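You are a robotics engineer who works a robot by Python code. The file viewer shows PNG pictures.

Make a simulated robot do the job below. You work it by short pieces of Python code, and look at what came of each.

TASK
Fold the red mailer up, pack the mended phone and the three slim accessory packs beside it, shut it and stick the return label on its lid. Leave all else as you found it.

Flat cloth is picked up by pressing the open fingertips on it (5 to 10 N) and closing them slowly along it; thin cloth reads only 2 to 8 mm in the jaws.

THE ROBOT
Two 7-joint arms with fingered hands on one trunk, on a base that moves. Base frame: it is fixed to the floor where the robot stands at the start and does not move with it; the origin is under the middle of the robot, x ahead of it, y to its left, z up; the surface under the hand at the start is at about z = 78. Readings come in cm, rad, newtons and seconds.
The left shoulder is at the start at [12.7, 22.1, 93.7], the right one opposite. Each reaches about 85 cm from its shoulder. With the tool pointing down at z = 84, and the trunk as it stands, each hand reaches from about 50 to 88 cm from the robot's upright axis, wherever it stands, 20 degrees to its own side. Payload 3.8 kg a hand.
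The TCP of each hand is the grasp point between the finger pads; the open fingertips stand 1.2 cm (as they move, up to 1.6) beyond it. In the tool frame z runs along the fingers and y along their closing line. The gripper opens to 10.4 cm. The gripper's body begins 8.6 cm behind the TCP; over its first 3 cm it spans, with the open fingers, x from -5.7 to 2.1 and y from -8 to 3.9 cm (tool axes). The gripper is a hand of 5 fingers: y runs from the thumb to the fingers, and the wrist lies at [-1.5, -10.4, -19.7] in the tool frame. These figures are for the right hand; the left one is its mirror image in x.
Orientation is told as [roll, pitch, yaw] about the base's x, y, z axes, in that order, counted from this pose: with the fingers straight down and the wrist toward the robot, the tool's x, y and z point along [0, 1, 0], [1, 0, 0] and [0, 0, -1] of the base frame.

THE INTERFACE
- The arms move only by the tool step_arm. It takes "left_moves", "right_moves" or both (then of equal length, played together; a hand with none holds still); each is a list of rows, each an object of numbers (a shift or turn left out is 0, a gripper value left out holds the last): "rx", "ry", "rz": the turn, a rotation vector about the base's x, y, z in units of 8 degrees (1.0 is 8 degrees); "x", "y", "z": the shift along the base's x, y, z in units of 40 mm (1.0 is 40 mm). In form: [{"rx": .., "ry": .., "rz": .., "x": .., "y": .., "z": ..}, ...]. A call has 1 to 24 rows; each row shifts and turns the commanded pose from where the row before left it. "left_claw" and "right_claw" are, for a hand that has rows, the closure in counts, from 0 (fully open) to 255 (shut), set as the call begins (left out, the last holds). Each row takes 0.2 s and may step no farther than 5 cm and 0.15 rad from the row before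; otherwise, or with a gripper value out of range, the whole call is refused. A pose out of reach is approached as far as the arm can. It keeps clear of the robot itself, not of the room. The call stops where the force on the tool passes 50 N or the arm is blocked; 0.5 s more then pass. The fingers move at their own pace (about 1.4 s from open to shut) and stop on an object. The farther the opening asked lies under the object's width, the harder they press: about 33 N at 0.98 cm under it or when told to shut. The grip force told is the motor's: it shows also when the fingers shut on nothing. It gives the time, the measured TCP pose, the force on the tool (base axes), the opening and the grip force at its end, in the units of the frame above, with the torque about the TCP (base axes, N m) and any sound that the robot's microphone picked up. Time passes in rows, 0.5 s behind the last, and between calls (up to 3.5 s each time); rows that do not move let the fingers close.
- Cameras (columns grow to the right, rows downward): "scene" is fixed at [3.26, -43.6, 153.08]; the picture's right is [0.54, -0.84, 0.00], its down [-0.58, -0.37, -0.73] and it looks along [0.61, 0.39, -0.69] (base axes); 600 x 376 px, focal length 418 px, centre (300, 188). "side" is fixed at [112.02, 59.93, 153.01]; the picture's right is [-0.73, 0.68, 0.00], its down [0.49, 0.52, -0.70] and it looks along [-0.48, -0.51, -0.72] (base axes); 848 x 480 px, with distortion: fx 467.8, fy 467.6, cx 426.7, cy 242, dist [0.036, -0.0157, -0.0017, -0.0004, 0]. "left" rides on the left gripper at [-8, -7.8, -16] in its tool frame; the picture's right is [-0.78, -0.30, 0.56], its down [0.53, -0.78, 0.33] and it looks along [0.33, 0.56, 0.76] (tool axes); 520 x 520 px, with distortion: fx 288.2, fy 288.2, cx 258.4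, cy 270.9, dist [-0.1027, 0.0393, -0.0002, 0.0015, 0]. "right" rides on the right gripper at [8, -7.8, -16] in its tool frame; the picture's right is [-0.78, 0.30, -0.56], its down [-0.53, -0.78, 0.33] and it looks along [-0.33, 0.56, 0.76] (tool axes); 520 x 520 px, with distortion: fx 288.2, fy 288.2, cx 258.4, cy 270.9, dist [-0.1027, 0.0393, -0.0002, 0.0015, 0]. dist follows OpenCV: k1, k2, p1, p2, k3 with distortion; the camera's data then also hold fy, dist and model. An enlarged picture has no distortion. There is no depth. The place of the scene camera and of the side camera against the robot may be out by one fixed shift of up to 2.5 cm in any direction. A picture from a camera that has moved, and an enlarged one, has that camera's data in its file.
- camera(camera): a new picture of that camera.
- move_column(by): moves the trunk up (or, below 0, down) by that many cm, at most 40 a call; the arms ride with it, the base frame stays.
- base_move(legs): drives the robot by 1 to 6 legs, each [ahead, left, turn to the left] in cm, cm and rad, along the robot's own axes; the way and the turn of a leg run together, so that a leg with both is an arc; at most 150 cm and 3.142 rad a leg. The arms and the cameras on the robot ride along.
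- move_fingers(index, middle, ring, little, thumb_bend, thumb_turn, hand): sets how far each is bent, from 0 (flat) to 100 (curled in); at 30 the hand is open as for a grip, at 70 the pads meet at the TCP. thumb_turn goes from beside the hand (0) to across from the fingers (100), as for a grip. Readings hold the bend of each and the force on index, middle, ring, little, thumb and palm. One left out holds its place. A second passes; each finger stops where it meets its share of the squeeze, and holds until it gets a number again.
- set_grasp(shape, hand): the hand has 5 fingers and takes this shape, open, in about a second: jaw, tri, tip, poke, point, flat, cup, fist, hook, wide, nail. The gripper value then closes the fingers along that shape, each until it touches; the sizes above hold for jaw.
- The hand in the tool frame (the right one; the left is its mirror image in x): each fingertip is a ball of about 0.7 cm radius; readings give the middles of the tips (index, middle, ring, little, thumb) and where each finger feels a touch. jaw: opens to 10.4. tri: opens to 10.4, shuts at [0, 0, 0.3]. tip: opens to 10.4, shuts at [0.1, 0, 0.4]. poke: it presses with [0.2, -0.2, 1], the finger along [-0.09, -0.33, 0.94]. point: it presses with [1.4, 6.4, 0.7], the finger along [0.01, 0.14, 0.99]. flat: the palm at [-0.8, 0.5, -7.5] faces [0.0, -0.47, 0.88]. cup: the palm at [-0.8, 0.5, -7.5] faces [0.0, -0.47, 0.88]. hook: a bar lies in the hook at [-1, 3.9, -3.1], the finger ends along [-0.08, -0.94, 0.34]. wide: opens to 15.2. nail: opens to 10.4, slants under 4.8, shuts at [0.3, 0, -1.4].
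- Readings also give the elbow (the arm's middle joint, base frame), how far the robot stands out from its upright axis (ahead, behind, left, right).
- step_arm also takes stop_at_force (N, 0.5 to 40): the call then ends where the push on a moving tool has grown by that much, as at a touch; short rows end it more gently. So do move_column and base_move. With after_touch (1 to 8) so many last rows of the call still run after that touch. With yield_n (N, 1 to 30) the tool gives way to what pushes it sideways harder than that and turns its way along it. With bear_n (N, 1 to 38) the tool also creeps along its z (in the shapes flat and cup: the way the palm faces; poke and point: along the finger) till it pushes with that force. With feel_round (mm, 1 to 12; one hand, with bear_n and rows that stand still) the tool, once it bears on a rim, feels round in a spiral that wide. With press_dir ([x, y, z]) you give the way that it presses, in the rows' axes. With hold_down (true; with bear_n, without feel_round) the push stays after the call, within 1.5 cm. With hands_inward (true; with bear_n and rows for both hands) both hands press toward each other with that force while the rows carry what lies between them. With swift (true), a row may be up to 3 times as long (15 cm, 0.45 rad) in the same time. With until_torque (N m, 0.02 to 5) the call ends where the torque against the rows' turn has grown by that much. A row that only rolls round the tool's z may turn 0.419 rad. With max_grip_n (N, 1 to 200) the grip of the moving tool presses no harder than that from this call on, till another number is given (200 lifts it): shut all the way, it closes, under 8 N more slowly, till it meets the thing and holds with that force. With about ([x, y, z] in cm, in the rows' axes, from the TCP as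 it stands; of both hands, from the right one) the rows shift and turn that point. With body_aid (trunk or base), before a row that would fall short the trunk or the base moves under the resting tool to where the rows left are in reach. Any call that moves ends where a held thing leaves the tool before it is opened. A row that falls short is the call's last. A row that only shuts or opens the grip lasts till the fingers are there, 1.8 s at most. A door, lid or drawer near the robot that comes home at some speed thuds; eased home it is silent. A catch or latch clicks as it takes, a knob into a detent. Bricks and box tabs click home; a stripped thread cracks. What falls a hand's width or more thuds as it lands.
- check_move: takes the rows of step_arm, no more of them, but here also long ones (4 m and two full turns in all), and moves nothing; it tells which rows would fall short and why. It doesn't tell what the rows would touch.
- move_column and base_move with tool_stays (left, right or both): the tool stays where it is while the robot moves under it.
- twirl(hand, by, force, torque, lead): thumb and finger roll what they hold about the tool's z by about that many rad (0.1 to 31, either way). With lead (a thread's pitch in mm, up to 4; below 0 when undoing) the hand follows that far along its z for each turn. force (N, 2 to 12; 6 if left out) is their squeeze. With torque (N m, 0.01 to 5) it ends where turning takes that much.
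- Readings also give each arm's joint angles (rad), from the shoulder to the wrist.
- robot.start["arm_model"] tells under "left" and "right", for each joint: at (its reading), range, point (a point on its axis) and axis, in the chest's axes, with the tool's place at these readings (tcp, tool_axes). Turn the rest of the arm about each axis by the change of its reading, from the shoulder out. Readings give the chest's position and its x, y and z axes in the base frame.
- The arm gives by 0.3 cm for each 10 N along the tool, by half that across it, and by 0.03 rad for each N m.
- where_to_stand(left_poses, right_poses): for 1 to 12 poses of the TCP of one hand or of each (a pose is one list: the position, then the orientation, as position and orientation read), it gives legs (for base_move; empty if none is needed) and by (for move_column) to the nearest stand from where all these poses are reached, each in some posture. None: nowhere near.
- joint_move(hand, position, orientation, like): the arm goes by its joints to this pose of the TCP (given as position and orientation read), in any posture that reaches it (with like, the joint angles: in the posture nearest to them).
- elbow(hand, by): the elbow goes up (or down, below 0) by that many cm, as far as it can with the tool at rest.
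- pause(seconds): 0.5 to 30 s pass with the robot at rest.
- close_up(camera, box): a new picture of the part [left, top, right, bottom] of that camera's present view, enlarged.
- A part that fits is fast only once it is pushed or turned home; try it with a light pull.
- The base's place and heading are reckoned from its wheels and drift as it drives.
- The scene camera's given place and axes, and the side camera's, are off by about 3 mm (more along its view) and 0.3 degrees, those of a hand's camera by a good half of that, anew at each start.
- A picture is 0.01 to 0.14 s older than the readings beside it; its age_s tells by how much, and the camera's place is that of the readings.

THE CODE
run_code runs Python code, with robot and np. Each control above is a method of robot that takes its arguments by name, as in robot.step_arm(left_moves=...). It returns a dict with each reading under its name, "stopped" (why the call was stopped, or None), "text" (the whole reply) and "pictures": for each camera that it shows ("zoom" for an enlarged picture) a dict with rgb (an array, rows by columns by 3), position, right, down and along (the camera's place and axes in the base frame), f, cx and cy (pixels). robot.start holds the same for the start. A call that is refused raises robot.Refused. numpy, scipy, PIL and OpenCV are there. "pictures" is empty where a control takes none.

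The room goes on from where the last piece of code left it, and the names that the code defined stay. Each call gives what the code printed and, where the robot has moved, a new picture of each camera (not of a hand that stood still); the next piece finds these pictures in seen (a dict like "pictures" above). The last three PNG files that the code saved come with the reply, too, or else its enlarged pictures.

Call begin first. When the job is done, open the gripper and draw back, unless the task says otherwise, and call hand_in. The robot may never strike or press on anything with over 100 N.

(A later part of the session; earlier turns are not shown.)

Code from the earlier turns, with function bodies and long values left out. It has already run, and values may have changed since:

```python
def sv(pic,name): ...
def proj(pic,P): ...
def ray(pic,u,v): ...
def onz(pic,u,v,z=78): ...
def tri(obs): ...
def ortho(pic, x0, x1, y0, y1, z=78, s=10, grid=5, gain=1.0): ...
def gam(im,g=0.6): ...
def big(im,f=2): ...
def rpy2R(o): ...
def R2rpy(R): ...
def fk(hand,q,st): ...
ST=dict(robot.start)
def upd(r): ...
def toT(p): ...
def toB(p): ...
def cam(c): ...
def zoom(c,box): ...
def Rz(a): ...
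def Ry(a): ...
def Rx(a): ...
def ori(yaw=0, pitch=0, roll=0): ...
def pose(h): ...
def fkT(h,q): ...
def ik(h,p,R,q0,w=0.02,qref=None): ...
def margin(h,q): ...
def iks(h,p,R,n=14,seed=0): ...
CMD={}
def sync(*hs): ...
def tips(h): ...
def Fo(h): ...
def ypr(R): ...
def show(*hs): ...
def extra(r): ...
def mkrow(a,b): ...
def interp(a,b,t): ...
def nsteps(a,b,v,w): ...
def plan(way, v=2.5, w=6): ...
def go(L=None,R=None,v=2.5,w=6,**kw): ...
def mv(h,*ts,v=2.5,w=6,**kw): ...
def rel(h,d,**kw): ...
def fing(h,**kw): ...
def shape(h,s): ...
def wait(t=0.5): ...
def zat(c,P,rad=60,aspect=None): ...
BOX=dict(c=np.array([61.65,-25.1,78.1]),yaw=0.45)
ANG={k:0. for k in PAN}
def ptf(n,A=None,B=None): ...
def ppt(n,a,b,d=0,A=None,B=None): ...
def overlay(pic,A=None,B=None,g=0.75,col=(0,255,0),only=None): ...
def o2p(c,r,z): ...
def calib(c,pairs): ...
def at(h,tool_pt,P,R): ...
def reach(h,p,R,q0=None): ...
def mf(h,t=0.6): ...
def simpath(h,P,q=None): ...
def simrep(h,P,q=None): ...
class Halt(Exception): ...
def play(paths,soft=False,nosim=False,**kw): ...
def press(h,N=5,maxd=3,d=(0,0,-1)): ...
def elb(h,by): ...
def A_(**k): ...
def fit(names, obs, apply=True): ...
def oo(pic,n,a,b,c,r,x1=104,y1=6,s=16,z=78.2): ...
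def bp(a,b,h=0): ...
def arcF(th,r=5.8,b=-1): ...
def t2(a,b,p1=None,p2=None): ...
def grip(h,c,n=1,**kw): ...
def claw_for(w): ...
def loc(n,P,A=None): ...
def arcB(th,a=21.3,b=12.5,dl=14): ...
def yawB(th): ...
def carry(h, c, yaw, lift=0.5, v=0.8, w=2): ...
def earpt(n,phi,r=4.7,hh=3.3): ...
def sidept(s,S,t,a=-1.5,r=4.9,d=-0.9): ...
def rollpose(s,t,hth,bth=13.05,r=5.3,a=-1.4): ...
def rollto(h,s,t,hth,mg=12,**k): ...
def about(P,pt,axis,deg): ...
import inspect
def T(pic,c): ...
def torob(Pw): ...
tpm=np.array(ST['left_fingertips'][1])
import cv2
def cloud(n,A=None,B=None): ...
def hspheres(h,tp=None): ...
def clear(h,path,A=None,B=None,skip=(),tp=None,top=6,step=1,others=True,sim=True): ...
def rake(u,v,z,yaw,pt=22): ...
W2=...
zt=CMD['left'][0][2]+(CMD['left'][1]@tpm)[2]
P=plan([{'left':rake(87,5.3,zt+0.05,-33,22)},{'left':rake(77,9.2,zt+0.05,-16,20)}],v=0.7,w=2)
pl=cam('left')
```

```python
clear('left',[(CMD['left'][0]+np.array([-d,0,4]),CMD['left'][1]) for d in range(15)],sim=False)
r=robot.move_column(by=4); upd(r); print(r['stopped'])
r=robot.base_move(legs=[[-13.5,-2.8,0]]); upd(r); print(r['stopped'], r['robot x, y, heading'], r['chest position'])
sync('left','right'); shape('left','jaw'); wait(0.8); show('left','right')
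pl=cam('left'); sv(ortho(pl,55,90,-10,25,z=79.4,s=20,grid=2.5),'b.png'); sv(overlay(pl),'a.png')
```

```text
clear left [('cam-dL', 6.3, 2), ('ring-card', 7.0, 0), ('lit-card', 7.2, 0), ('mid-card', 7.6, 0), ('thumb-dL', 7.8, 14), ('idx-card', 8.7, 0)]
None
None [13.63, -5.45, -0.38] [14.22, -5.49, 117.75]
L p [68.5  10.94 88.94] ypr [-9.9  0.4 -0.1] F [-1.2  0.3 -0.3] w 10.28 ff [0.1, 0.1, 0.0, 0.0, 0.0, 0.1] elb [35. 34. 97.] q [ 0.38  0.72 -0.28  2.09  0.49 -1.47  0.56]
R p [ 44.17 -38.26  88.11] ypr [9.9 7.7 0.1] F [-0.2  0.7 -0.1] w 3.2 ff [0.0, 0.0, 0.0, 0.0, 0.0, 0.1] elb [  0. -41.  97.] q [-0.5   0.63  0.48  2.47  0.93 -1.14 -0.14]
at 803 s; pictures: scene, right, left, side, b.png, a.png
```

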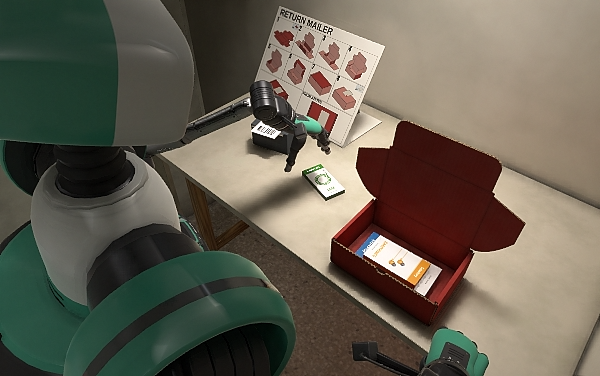

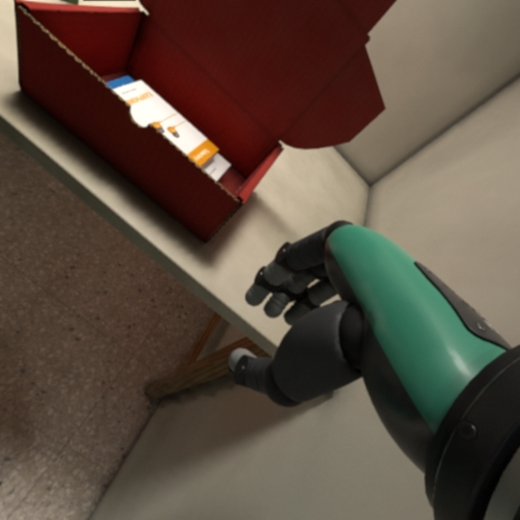

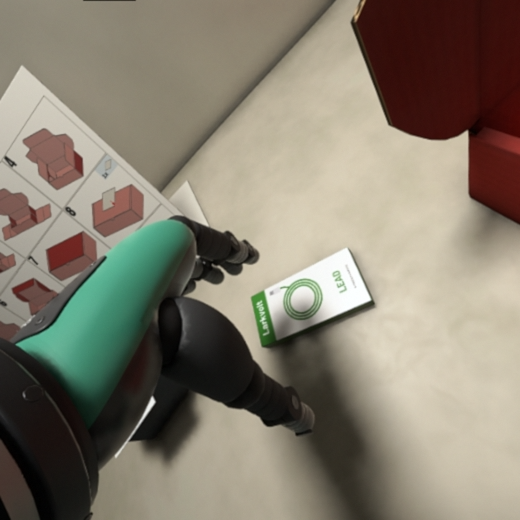

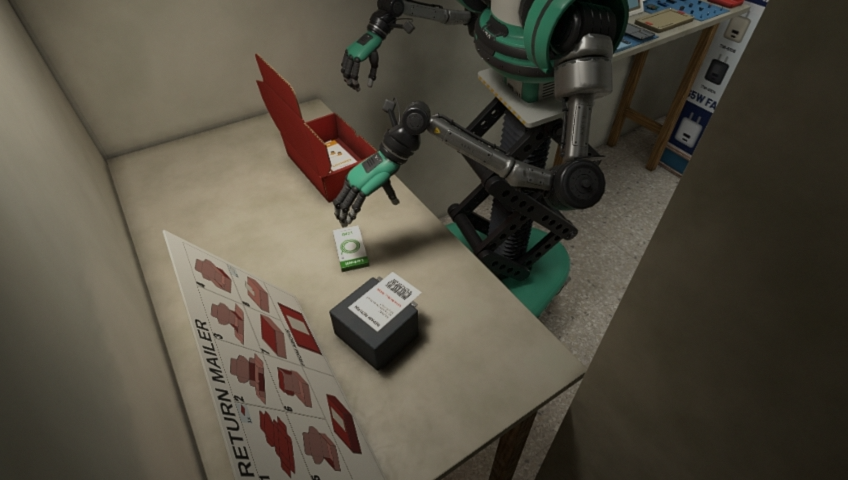

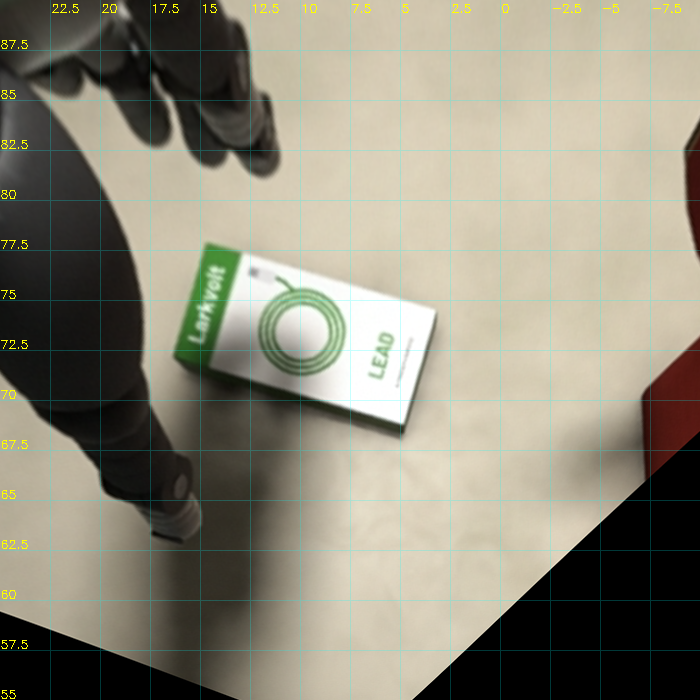

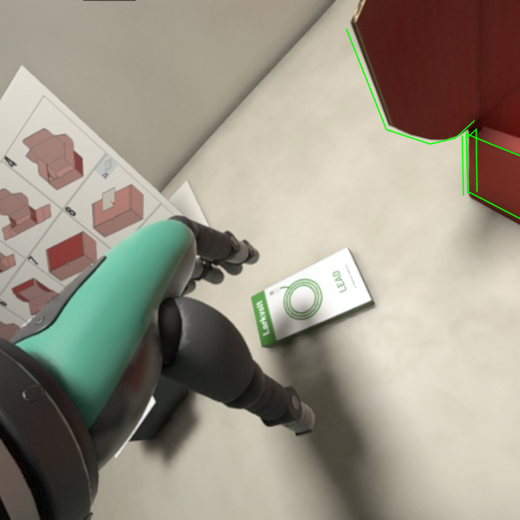

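```python
Rg=ori(-16.5,0)
grip('left',claw_for(7.8),max_grip_n=200)
P=plan([{'left':([73.3,9.5,84],Rg)},{'left':([73.3,9.5,79.9],Rg)}],v=1.5,w=6)
clear('left',P['left'],skip=('table',))
play(P); press('left',2,1.2); show('left')
grip('left',255,n=6,max_grip_n=10); show('left'); print(ST['left_touch'])
rel('left',[0,0,1.5],v=0.5); show('left')
zb=zoom('left',[150,200,450,500])
wait(2); show('left')
zc=zoom('left',[150,200,450,500])
sv(np.hstack([zb['rgb'],zc['rgb']]),'a.png')
```

```text
clear left [('cam-dL', 6.2, 7), ('palm1-dL', 9.4, 4), ('kn1-dL', 9.8, 2), ('heel-dL', 10.0, 5), ('lit-card', 10.6, 7), ('palm2-disp', 10.7, 7)]
press left 1.7 first touch [73.19  9.34 79.23] now [73.34  9.45 79.36]
L p [73.34  9.45 79.36] ypr [-16.6  -0.2   0.2] F [0.1 0.9 2.3] w 7.68 ff [0.0, 1.5, 0.0, 0.0, 0.0, 0.1] elb [36. 32. 95.] q [ 0.43  0.62 -0.41  1.74  0.47 -1.17  0.37]
L p [73.35  9.45 79.32] ypr [-16.6  -0.2   0.1] F [ 0.1 -0.2  0.3] w 5.34 ff [5.3, 2.8, 1.8, 0.0, 9.4, 0.1] elb [36. 32. 95.] q [ 0.43  0.62 -0.41  1.74  0.47 -1.17  0.37]
[[-0.6, 2.79, 0.39], [1.08, 2.74, 0.43], [2.79, 2.69, 0.05], None, [0.02, -3.16, 0.32]]
L p [73.39  9.31 80.78] ypr [-16.6  -0.3   0.1] F [-0.1 -0.7  0. ] w 5.34 ff [5.1, 2.7, 1.7, 0.1, 9.4, 0.0] elb [37. 32. 95.] q [ 0.44  0.62 -0.4   1.77  0.48 -1.2   0.38]
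L p [73.39  9.31 80.76] ypr [-16.6  -0.3   0.1] F [ 0.  -0.7 -1.2] w 5.28 ff [5.3, 3.1, 1.8, 0.0, 10.0, 0.1] elb [37. 32. 95.] q [ 0.44  0.62 -0.4   1.77  0.48 -1.2   0.37]
at 813 s; pictures: scene, left, side, a.png
```

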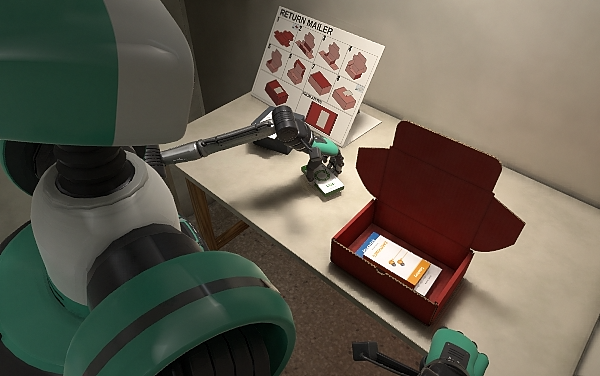

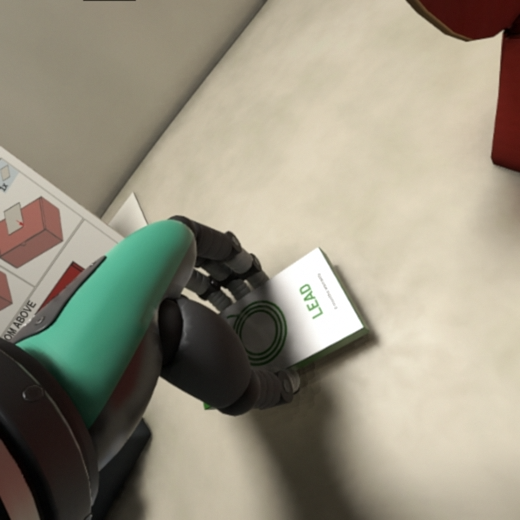

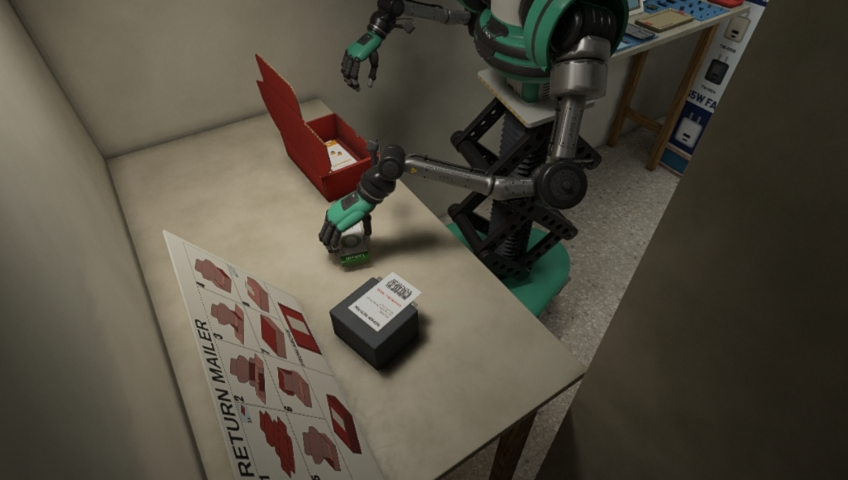

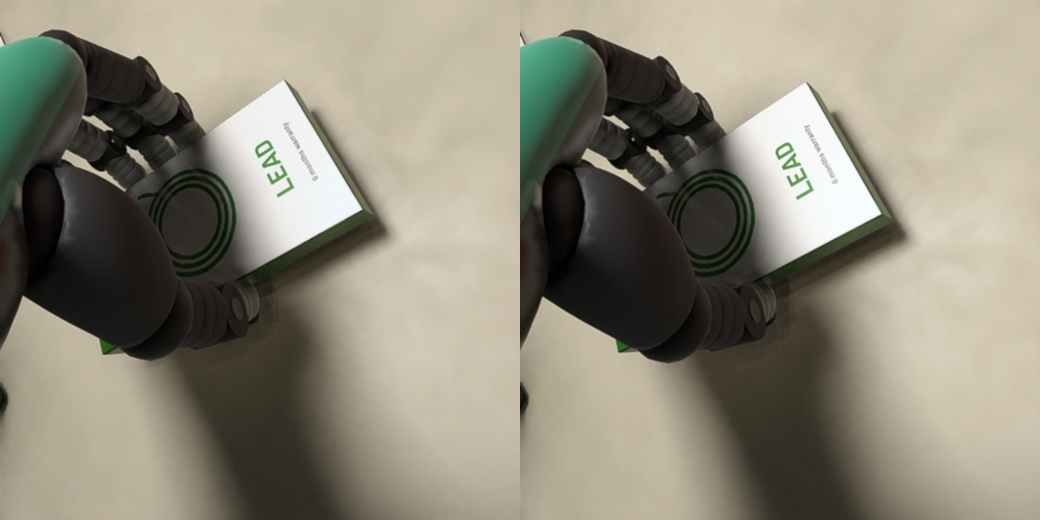

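```python
tg=bp(-0.35,-0.2,0)
P=plan([{'left':([65,9,83],ori(3,0))},{'left':([63.8,5,88.8],ori(3,0))},{'left':([tg[0],tg[1]+2,88.8],ori(3,0))}],v=1.2,w=4)
simrep('left',P['left']); clear('left',P['left'],skip=('table',))
play(P); show('left')
mv('left',([tg[0],tg[1],88],ori(3,0)),([tg[0],tg[1],84.1],ori(3,0)),v=0.7,soft=True,stop_at_force=4); show('left')
press('left',1.8,1.6); show('left')
rel('left',[0,0,0.08])
grip('left',claw_for(7.2),n=4); show('left')
rel('left',[0,0,8],v=1.5); sync('left')
pl=cam('left'); sv(overlay(pl),'a.png'); sv(zoom('scene',[320,150,500,330])['rgb'],'b.png')
```

```text
sim left err 0.03 elb v 9.9 31.9 z 92.3 end [41. 10. 95.] wr zmin 100.7 marg [1.39 0.32 1.72 0.31 2.47 0.17 1.94] q [ 0.75 -0.08 -0.84  1.61 -0.17 -1.81  1.06]
clear left [('idx-SL', 1.9, 24), ('mid-IL', 1.9, 26), ('idx-IL', 1.9, 24), ('mid-SL', 1.9, 25), ('thumb-SL', 1.9, 24), ('thumb-IL', 1.9, 25)]
L p [ 63.79 -18.12  88.98] ypr [ 2.9  0.3 -0.1] F [ 0.9 -1.3 -0.4] w 5.3 ff [4.9, 2.8, 2.0, 0.0, 9.7, 0.1] elb [42. 11. 96.] q [ 0.78 -0.03 -0.88  1.62 -0.09 -1.79  1.06]
L p [ 63.93 -20.1   84.12] ypr [ 2.9  0.3 -0.1] F [0.7 0.5 0. ] w 5.3 ff [4.7, 2.9, 1.6, 0.0, 9.3, 0.0] elb [43. 11. 96.] q [ 0.83 -0.01 -1.02  1.5  -0.01 -1.67  1.21]
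press left 2.0 first touch [ 63.9  -20.08  83.01] now [ 63.9  -20.08  82.97]
L p [ 63.9  -20.08  82.97] ypr [ 2.8  0.3 -0.1] F [-0.7 -0.5  2.3] w 5.28 ff [5.3, 2.8, 1.9, 0.1, 9.8, 0.0] elb [42. 11. 96.] q [ 0.82 -0.01 -1.02  1.48 -0.02 -1.65  1.22]
L p [ 63.92 -20.09  82.97] ypr [ 2.9  0.4 -0.1] F [ 0.3 -0.2  0.1] w 7.16 ff [0.1, 0.1, 0.1, 0.0, 0.1, 0.0] elb [42. 11. 96.] q [ 0.82 -0.01 -1.02  1.48 -0.02 -1.65  1.22]
at 830 s; pictures: scene, left, side, a.png, b.png
```

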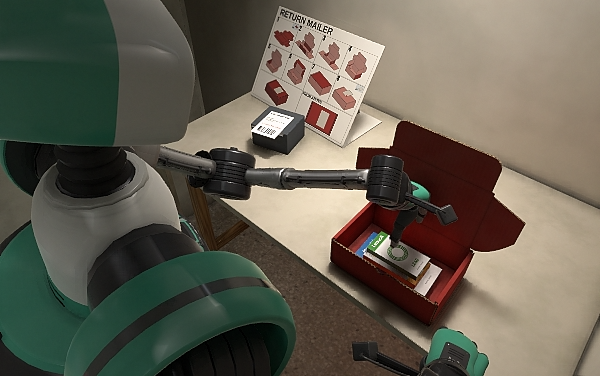

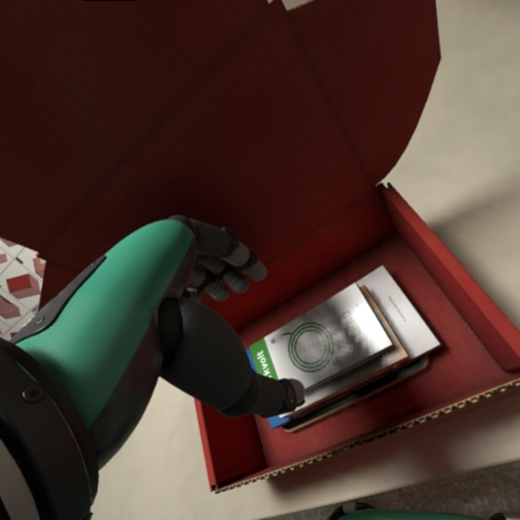

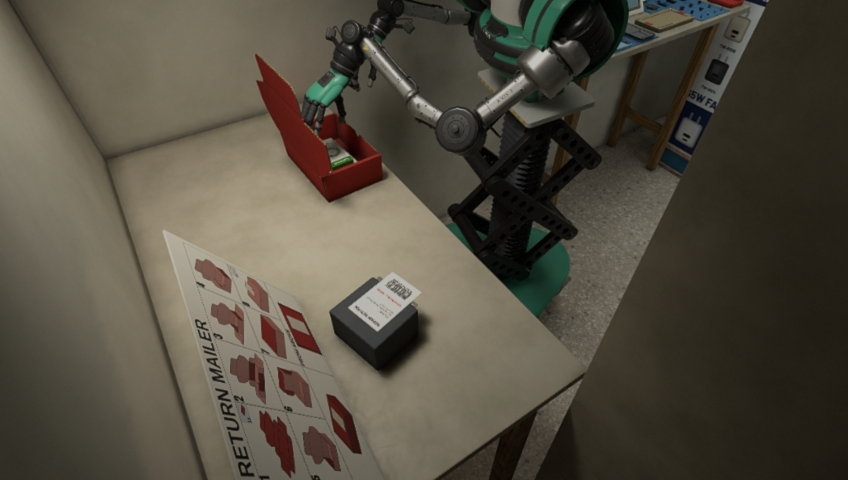

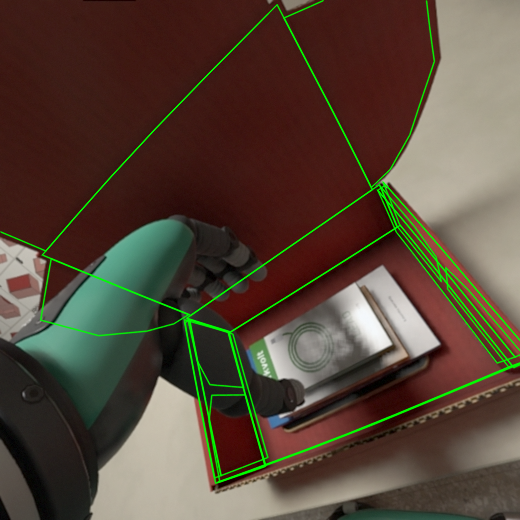

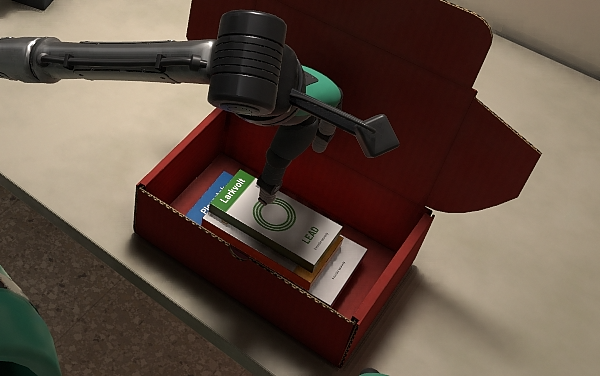

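```python
mv('left',([61.5,-10,93],ori(0,0)),([64,14,93],ori(-10,5)),v=3)
zc=zoom('left',[0,0,260,330])
grip('left',0,n=1,max_grip_n=200)
shape('left','flat'); wait(0.8)
for i in range(3): fing('left',middle=100,ring=100,little=100)
show('left'); print(ST['left_fingertips'],ST['left_bend'])
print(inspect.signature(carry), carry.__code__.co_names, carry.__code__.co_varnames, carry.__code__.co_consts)
sv(zoom('scene',[255,20,385,140])['rgb'],'a.png'); sv(zc['rgb'],'b.png')
```

```text
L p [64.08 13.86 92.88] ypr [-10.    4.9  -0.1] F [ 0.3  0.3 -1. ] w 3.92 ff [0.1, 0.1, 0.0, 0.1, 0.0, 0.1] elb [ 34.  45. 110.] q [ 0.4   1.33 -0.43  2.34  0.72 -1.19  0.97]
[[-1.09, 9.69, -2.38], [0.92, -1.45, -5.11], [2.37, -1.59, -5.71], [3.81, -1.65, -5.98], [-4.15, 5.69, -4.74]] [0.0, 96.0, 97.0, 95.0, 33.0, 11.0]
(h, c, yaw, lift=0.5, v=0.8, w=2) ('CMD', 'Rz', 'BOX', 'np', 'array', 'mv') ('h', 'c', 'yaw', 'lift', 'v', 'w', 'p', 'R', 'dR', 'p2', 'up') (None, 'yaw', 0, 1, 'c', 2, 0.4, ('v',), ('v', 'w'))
at 840 s; pictures: scene, left, side, a.png, b.png
```

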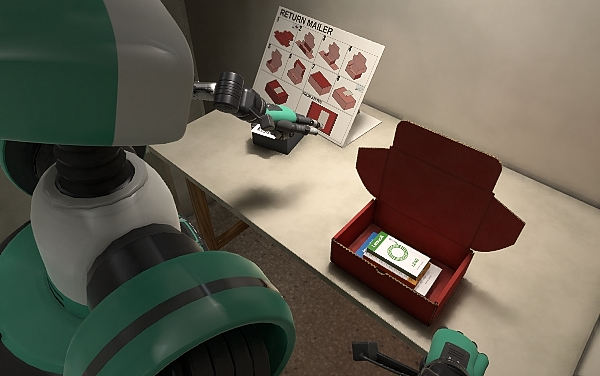

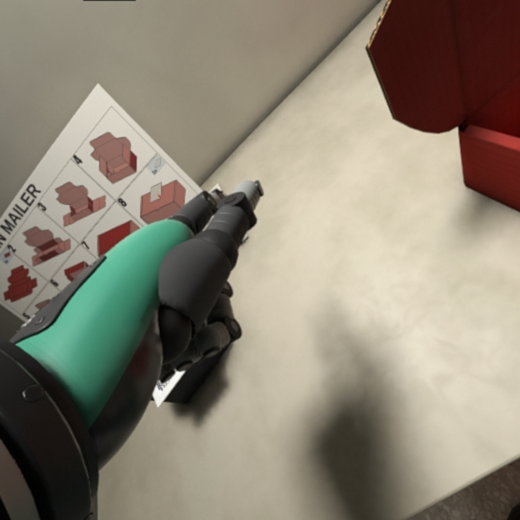

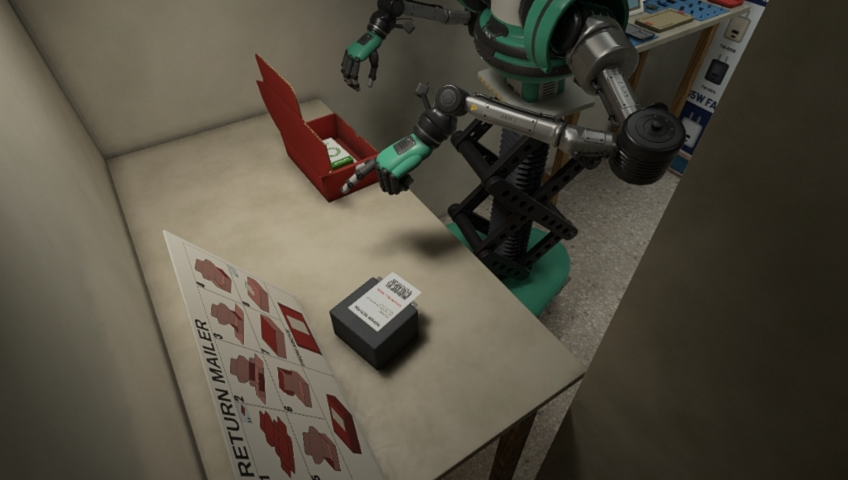

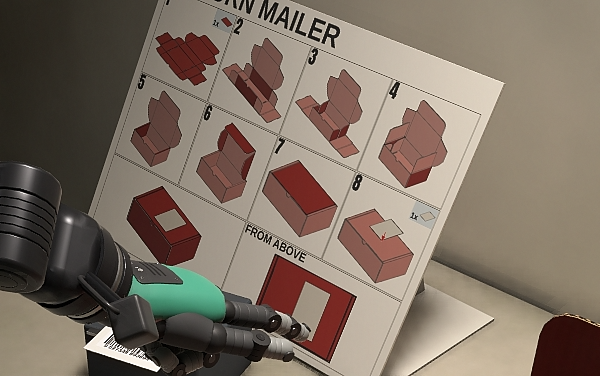

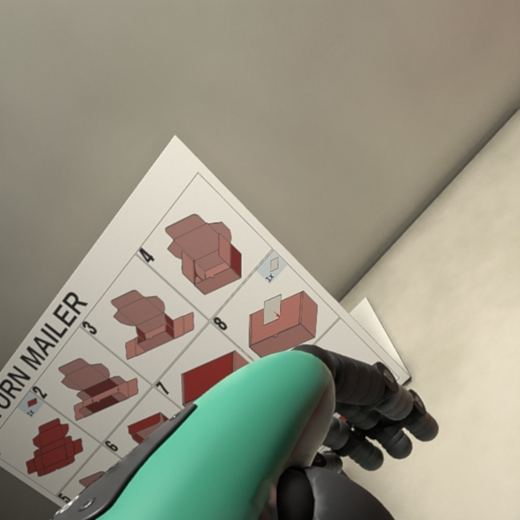

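```python
sync('right')
grip('right',claw_for(2.6),max_grip_n=200)
Rh=ori(3,0)
pw=bp(-7.9,-3.6,5.0)
P=plan([{'right':([50,-31,91],ori(6,4))},{'right':(pw+[0,0,6],Rh)},{'right':(pw,Rh)}],v=1.5,w=4)
simrep('right',P['right']); clear('right',P['right'],skip=('table',))
P=plan([{'right':([50,-31,91],ori(6,4))},{'right':(pw+[0,0,5],Rh)}],v=1.5,w=4); play(P); show('right')
pr=cam('right'); sv(overlay(pr),'a.png')
```

```text
sim right err 0.0 elb v -45.0 -40.7 z 92.6 end [ 18. -41.  93.] wr zmin 102.7 marg [0.69 0.95 2.1  0.04 1.94 0.47 2.59] q [ 0.27  0.56 -0.47  2.16  0.36 -1.36  0.4 ]
clear right [('idx-F', 1.2, 17), ('thumb-F', 1.2, 15), ('mid-F', 1.3, 17), ('ring-F', 1.4, 17), ('lit-F', 1.7, 17), ('lit-IR', 2.8, 16)]
R p [ 56.26 -24.03  88.15] ypr [ 3.2 -0.  -0.1] F [-0.5 -0.7  0.2] w 2.62 ff [0.0, 0.0, 0.1, 0.0, 0.1, 0.0] elb [ 21. -40.  93.] q [ 0.35  0.52 -0.44  2.23  0.38 -1.54  0.44]
at 844 s; pictures: scene, right, side, a.png
```

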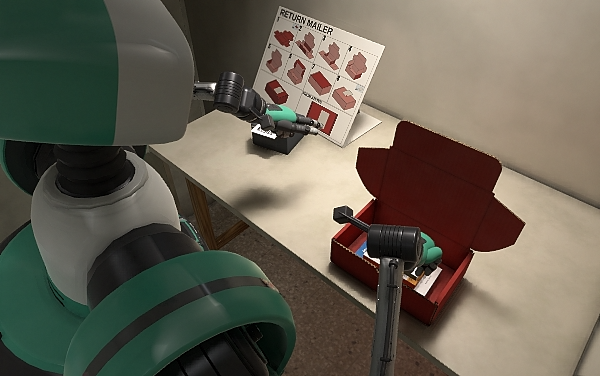

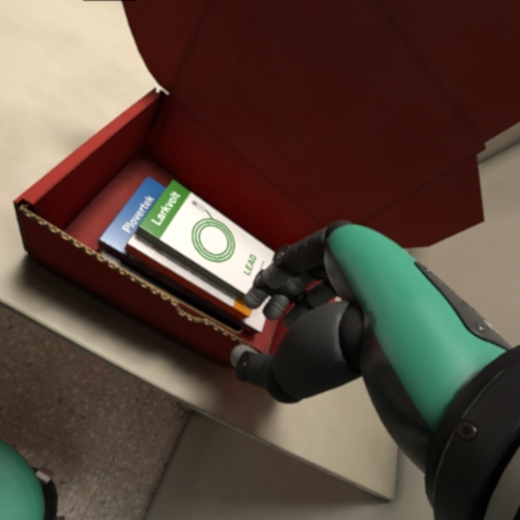

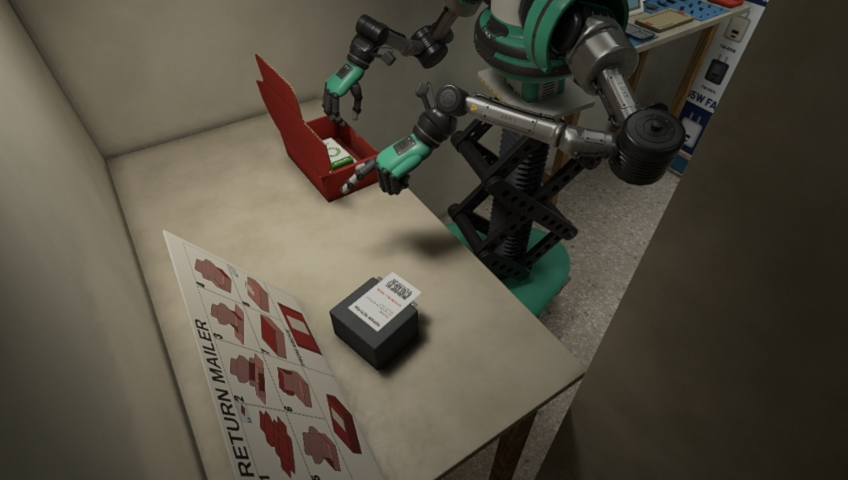

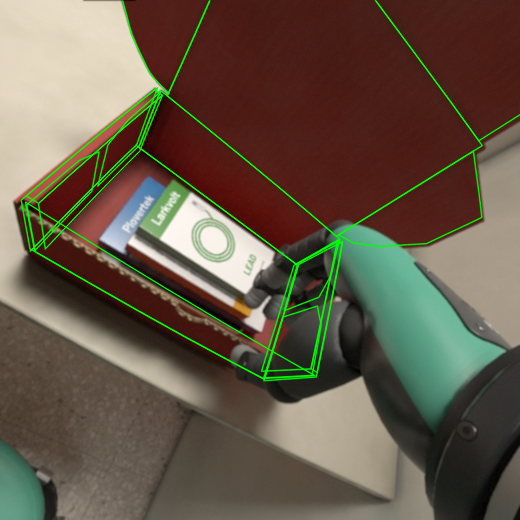

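```python
zr=zoom('right',[0,70,280,350]); sv(overlay(zr,g=0.7),'a.png')
def orthobox(pic,h,a0=-11,a1=11,b0=-15,b1=15,s=30,gain=1.0,g=0.7):
    aa=np.arange(a1,a0,-1/s); bb=np.arange(b1,b0,-1/s)
    A_1,B_1=np.meshgrid(aa,bb,indexing='ij')
    o=bp(0,0,h); ea=bp(1,0,h)-o; eb=bp(0,1,h)-o
    Pw=o+A_1[...,None]*ea+B_1[...,None]*eb
    uv=np.array(proj(pic,Pw.reshape(-1,3))).reshape(-1,2) if np.array(proj(pic,Pw.reshape(-1,3))).shape[-1]==2 else np.array(proj(pic,Pw.reshape(-1,3))).T
    uv=uv.reshape(len(aa),len(bb),2).astype(np.float32)
    im=cv2.remap(np.ascontiguousarray(gam(pic['rgb'],g)),uv[...,0],uv[...,1],cv2.INTER_LINEAR)
    for a_ in range(int(np.ceil(a0)),int(a1)+1):
        y=int((a1-a_)*s); cv2.line(im,(0,y),(12 if a_%2 else im.shape[1],y),(0,200,200),1); cv2.putText(im,str(a_),(14,y),0,0.4,(255,255,0),1)
    for b_ in range(int(np.ceil(b0)),int(b1)+1):
        x=int((b1-b_)*s); cv2.line(im,(x,0),(x,12 if b_%2 else im.shape[0]),(0,200,200),1); cv2.putText(im,str(b_),(x,24),0,0.4,(255,255,0),1)
    return im
sv(orthobox(zr,7.75),'b.png')
sv(orthobox(zoom('scene',[320,180,480,330]),7.75),'c.png')
```

```text
at 844 s; pictures: a.png, b.png, c.png
```

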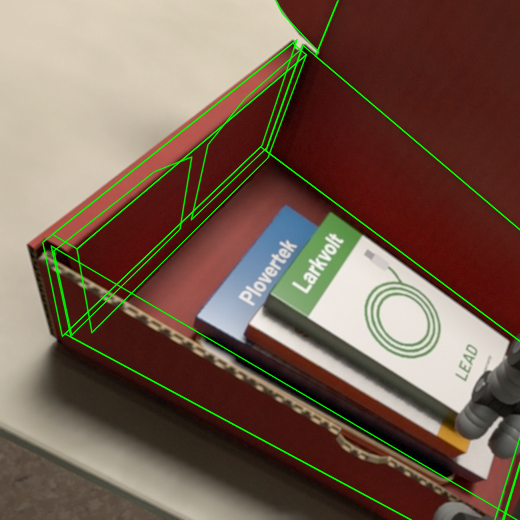

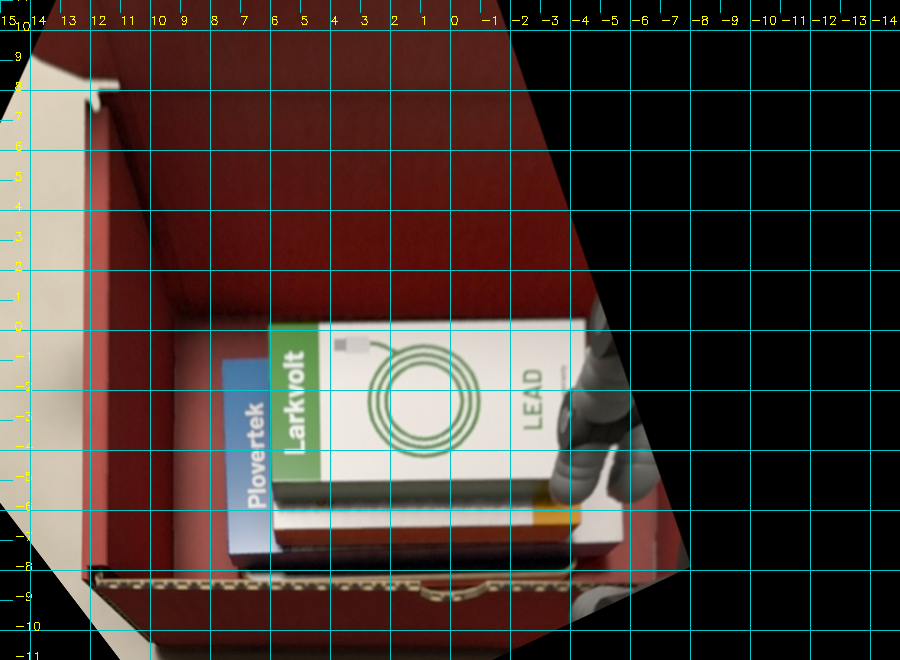

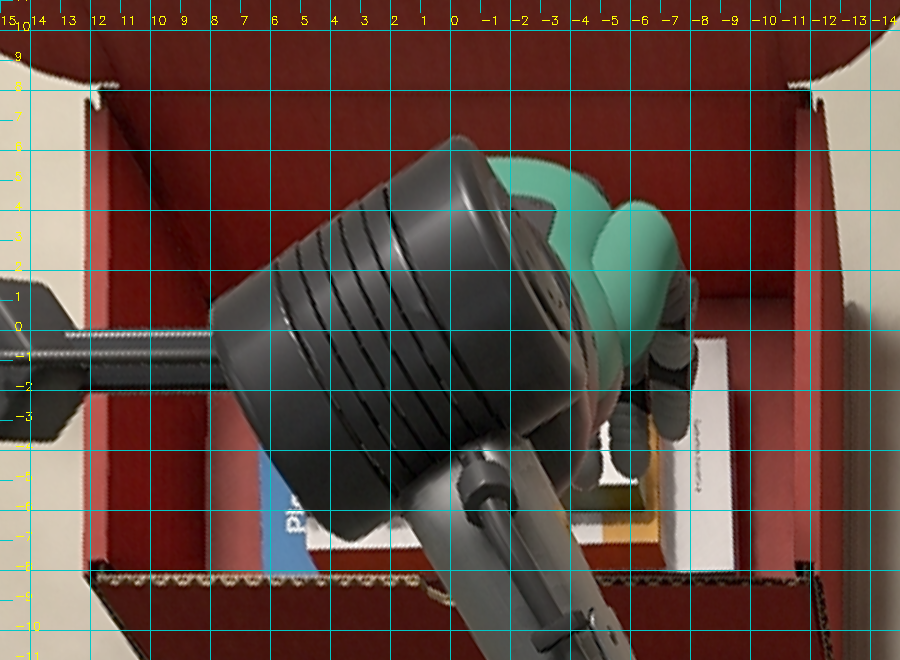

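```python
BOX['c']=bp(-0.25,0,0).copy(); ANG['F']=87.5
pw=bp(-8.05,-3.6,5.2)
mv('right',(pw+[0,0,4],Rh),(pw,Rh),v=0.8,soft=True,stop_at_force=4); show('right')
grip('right',255,n=5,max_grip_n=17); show('right'); print(ST['right_touch'])
sv(overlay(zoom('scene',[290,100,560,360])),'a.png')
carry('right',[65.0,-11.5],0.0,lift=0.15,v=0.6,w=1); show('right'); print(BOX, mf('right'))
sv(overlay(zoom('scene',[260,70,530,330])),'b.png')
sv(overlay(cam('right')),'c.png')
```

```text
R p [ 55.84 -24.04  83.33] ypr [ 3.2  0.1 -0.1] F [ 0.2  0.8 -0.1] w 2.62 ff [0.0, 0.0, 0.0, 0.0, 0.0, 0.1] elb [ 18. -40.  92.] q [ 0.25  0.55 -0.46  2.18  0.32 -1.4   0.43]
R p [ 55.96 -23.96  83.47] ypr [3.6 0.2 0. ] F [0.9 1.8 1.1] w 0.0 ff [9.6, 3.1, 3.6, 1.7, 17.1, 0.1] elb [ 18. -40.  92.] q [ 0.25  0.55 -0.46  2.18  0.33 -1.39  0.43]
[[0.54, 0.1, 0.45], [-1.13, 0.2, 0.37], [-2.69, 0.03, 0.05], [-4.29, -0.14, -1.17], [-0.08, -0.27, 0.29]]
R p [ 56.94 -15.11  83.46] ypr [ 0.3 -0.1 -0.1] F [-0.8  0.8  1. ] w 0.0 ff [10.3, 2.3, 3.3, 0.5, 17.1, 0.1] elb [ 22. -34.  90.] q [ 0.35  0.32 -0.68  2.1   0.07 -1.52  0.57]
{'c': array([ 65. , -11.5,  78.1]), 'yaw': 0.0} [-0.78  0.45  0.39]
at 853 s; pictures: scene, right, side, a.png, b.png, c.png
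```

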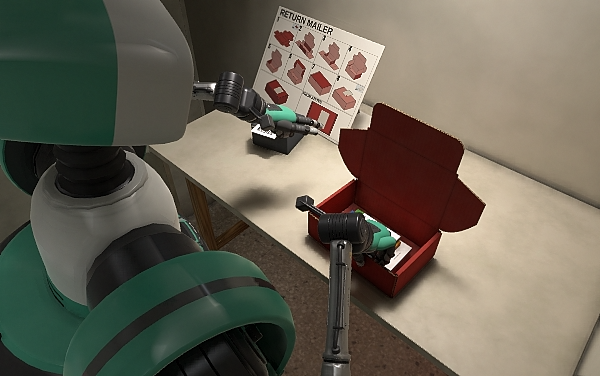

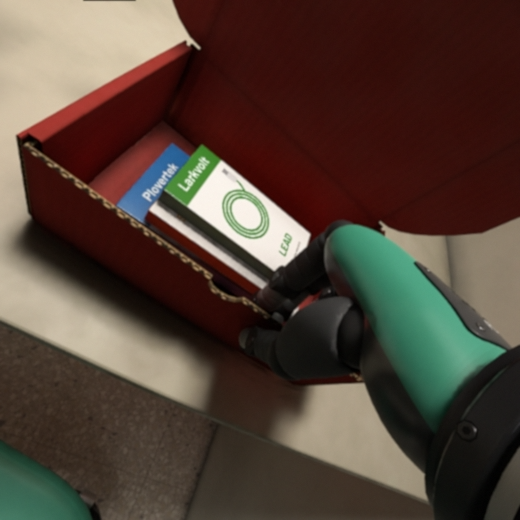

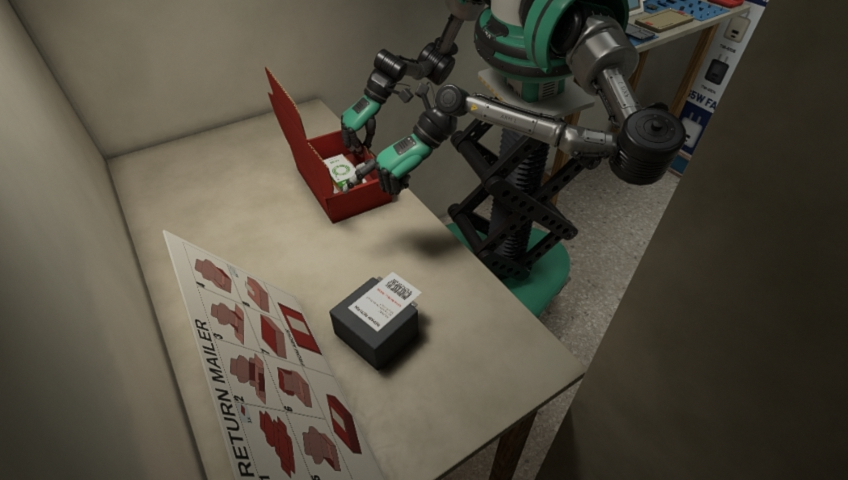

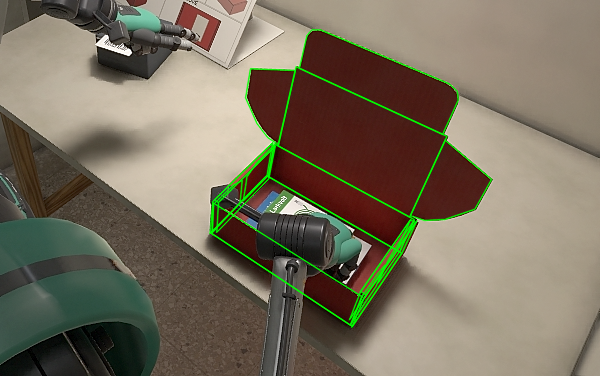

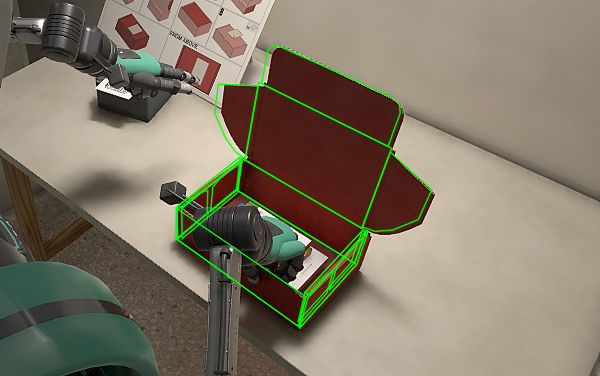

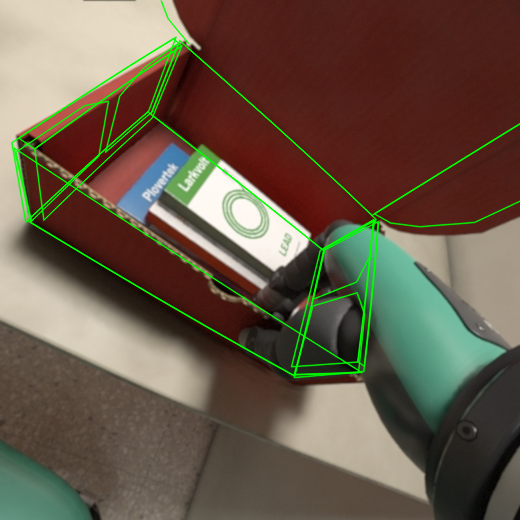

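```python
press('right',6,0.8); show('right'); print(mf('right'))
zr=cam('right'); zs_=zoom('scene',[290,140,460,310])
sv(orthobox(zr,7.75),'b.png'); sv(orthobox(zs_,7.75),'c.png')
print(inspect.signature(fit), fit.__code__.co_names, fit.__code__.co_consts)
```

```text
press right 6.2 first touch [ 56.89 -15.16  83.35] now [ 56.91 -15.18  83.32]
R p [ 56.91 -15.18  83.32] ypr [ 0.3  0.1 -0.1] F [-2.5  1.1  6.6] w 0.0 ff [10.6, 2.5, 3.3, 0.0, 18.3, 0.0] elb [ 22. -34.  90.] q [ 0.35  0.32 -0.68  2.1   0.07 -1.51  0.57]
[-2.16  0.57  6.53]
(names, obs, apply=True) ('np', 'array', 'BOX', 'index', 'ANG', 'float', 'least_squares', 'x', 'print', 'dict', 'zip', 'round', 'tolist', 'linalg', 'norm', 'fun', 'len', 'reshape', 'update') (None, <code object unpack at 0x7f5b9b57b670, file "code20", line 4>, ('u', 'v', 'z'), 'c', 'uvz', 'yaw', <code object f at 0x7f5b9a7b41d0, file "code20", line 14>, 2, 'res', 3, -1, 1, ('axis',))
at 857 s; pictures: scene, side, b.png, c.png
```

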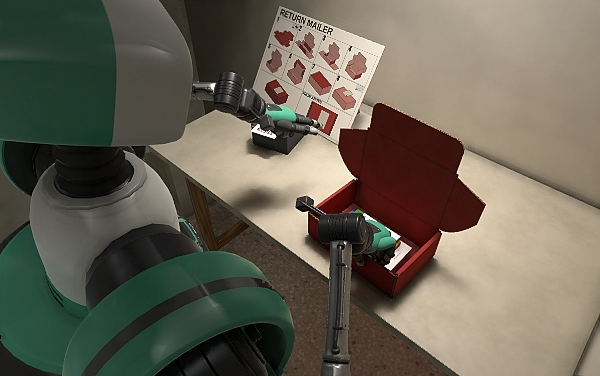

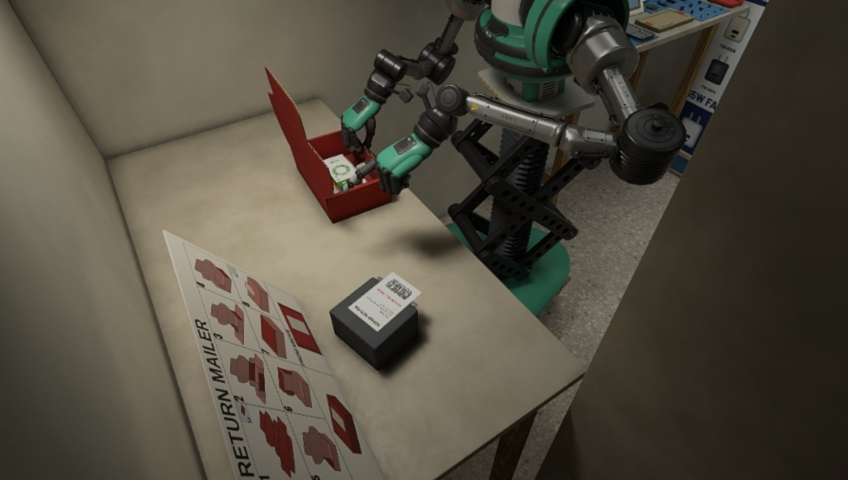

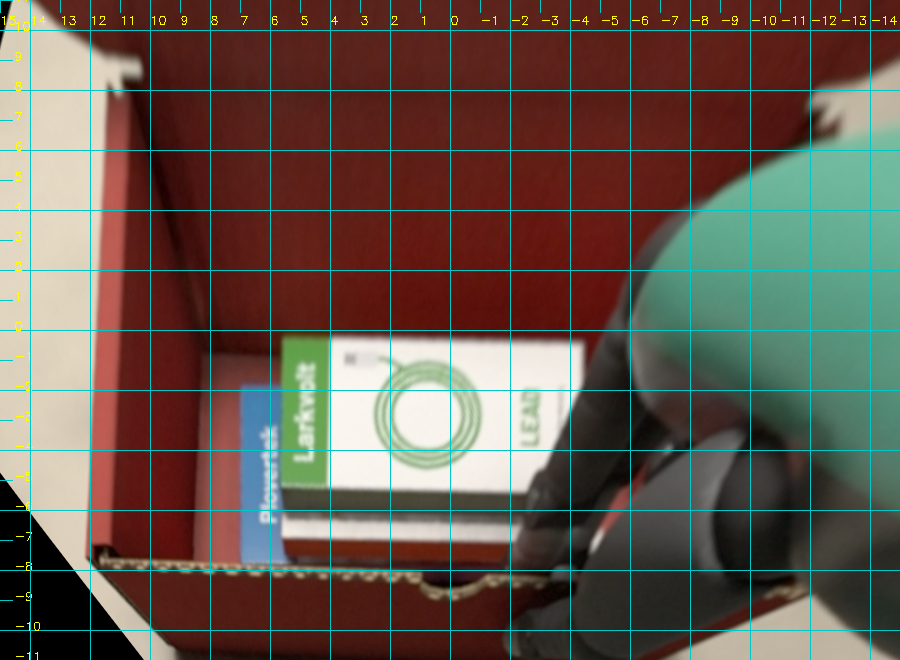

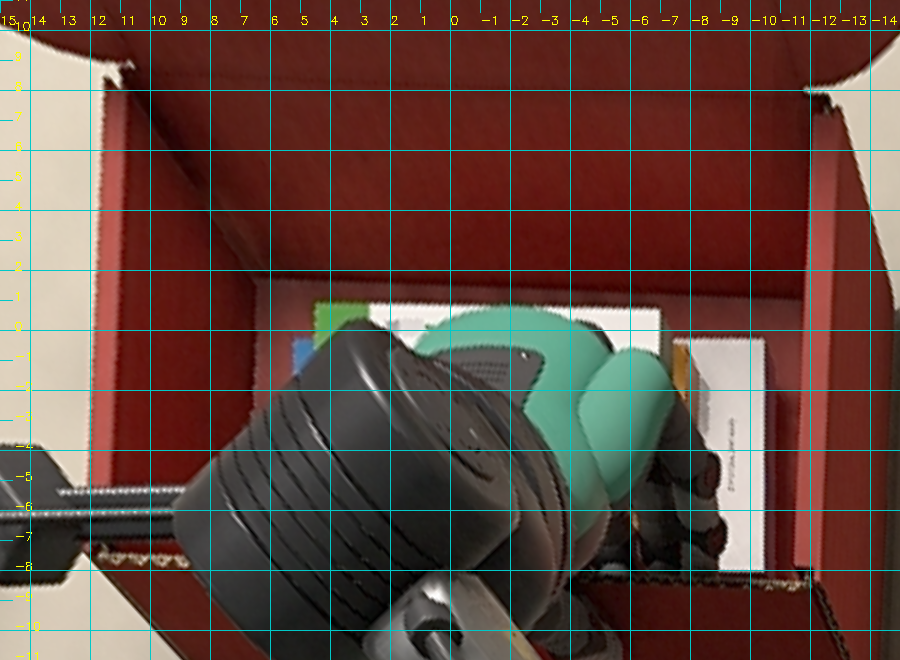

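```python
BOX['c']=np.array([64.9,-11.9,78.1]); BOX['yaw']=-2.2
sv(overlay(zoom('scene',[260,70,530,330])),'a.png'); sv(overlay(zoom('side',[230,50,450,240])),'b.png')
def flap_pose(h,th,r=5.35,s=7.2,gap=0.0,lid=None,pt=5,yaw=None):
    sg=1 if h=='left' else -1; n='dL' if h=='left' else 'dR'
    A=A_(**{n:th}); 
    if lid is not None: A['lid']=lid
    Pt=ppt(n,15.5+s,sg*(11.05+r),-(0.85+gap),A)
    yw=np.interp(th,[0,30,90,125],[-104,-102,-80,-68]) if yaw is None else yaw
    Rr=ori(BOX['yaw']+sg*yw,pt)
    return (Pt-Rr@np.array(IDX[h]),Rr)
IDX={'left':[-1.09,9.69,-2.38],'right':[1.09,9.69,-2.38]}
pre=flap_pose('left',9,r=9.5,gap=2.0)
W=[{'left':([70,19,97],ori(-60,5))},{'left':pre},{'left':flap_pose('left',9,gap=1.5)}]+[{'left':flap_pose('left',t)} for t in (9,20,35,50,65,80,95,110,124)]
P=plan(W,v=1.5,w=6); simrep('left',P['left'])
P0=plan(W[:3],v=1.5,w=6); clear('left',P0['left'])
for t in (9,35,65,95,124):
    print(t,np.round(flap_pose('left',t)[0],1),end=' '); clear('left',[flap_pose('left',t)],A=A_(dL=t),sim=False,top=4)
```

```text
sim left err 0.03 elb v 26.3 45.8 z 103.3 end [ 38.  39. 103.] wr zmin 108.2 marg [1.52 0.94 1.87 0.19 1.15 0.27 1.28] q [ 0.62  0.99 -0.54  1.91  1.41 -1.09 -0.44]
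clear left [('idx-dL', 1.6, 19), ('thumb-dL', 2.9, 19), ('idx-lid', 5.0, 19), ('kn1-dL', 5.8, 19), ('kn2-dL', 7.0, 19), ('idx-SL', 7.9, 19)]
9 [77.2 13.2 89.7] clear left [('idx-dL', 0.1, 0), ('thumb-dL', 2.9, 0), ('idx-lid', 4.6, 0), ('kn1-dL', 5.0, 0)]
35 [74.3 12.9 89.9] clear left [('idx-dL', 0.1, 0), ('thumb-dL', 3.3, 0), ('idx-lid', 4.6, 0), ('kn1-dL', 5.6, 0)]
65 [70.3 11.5 90. ] clear left [('idx-dL', 0.1, 0), ('thumb-dL', 3.8, 0), ('idx-lid', 4.6, 0), ('kn1-dL', 6.2, 0)]
95 [67.5  8.8 90.1] clear left [('idx-dL', 0.1, 0), ('thumb-dL', 4.3, 0), ('idx-lid', 4.6, 0), ('kn1-dL', 6.8, 0)]
124 [66.3  5.9 90.1] clear left [('idx-dL', 0.1, 0), ('idx-lid', 4.1, 0), ('thumb-dL', 4.9, 0), ('kn2-dL', 6.2, 0)]
at 857 s; pictures: a.png, b.png
```

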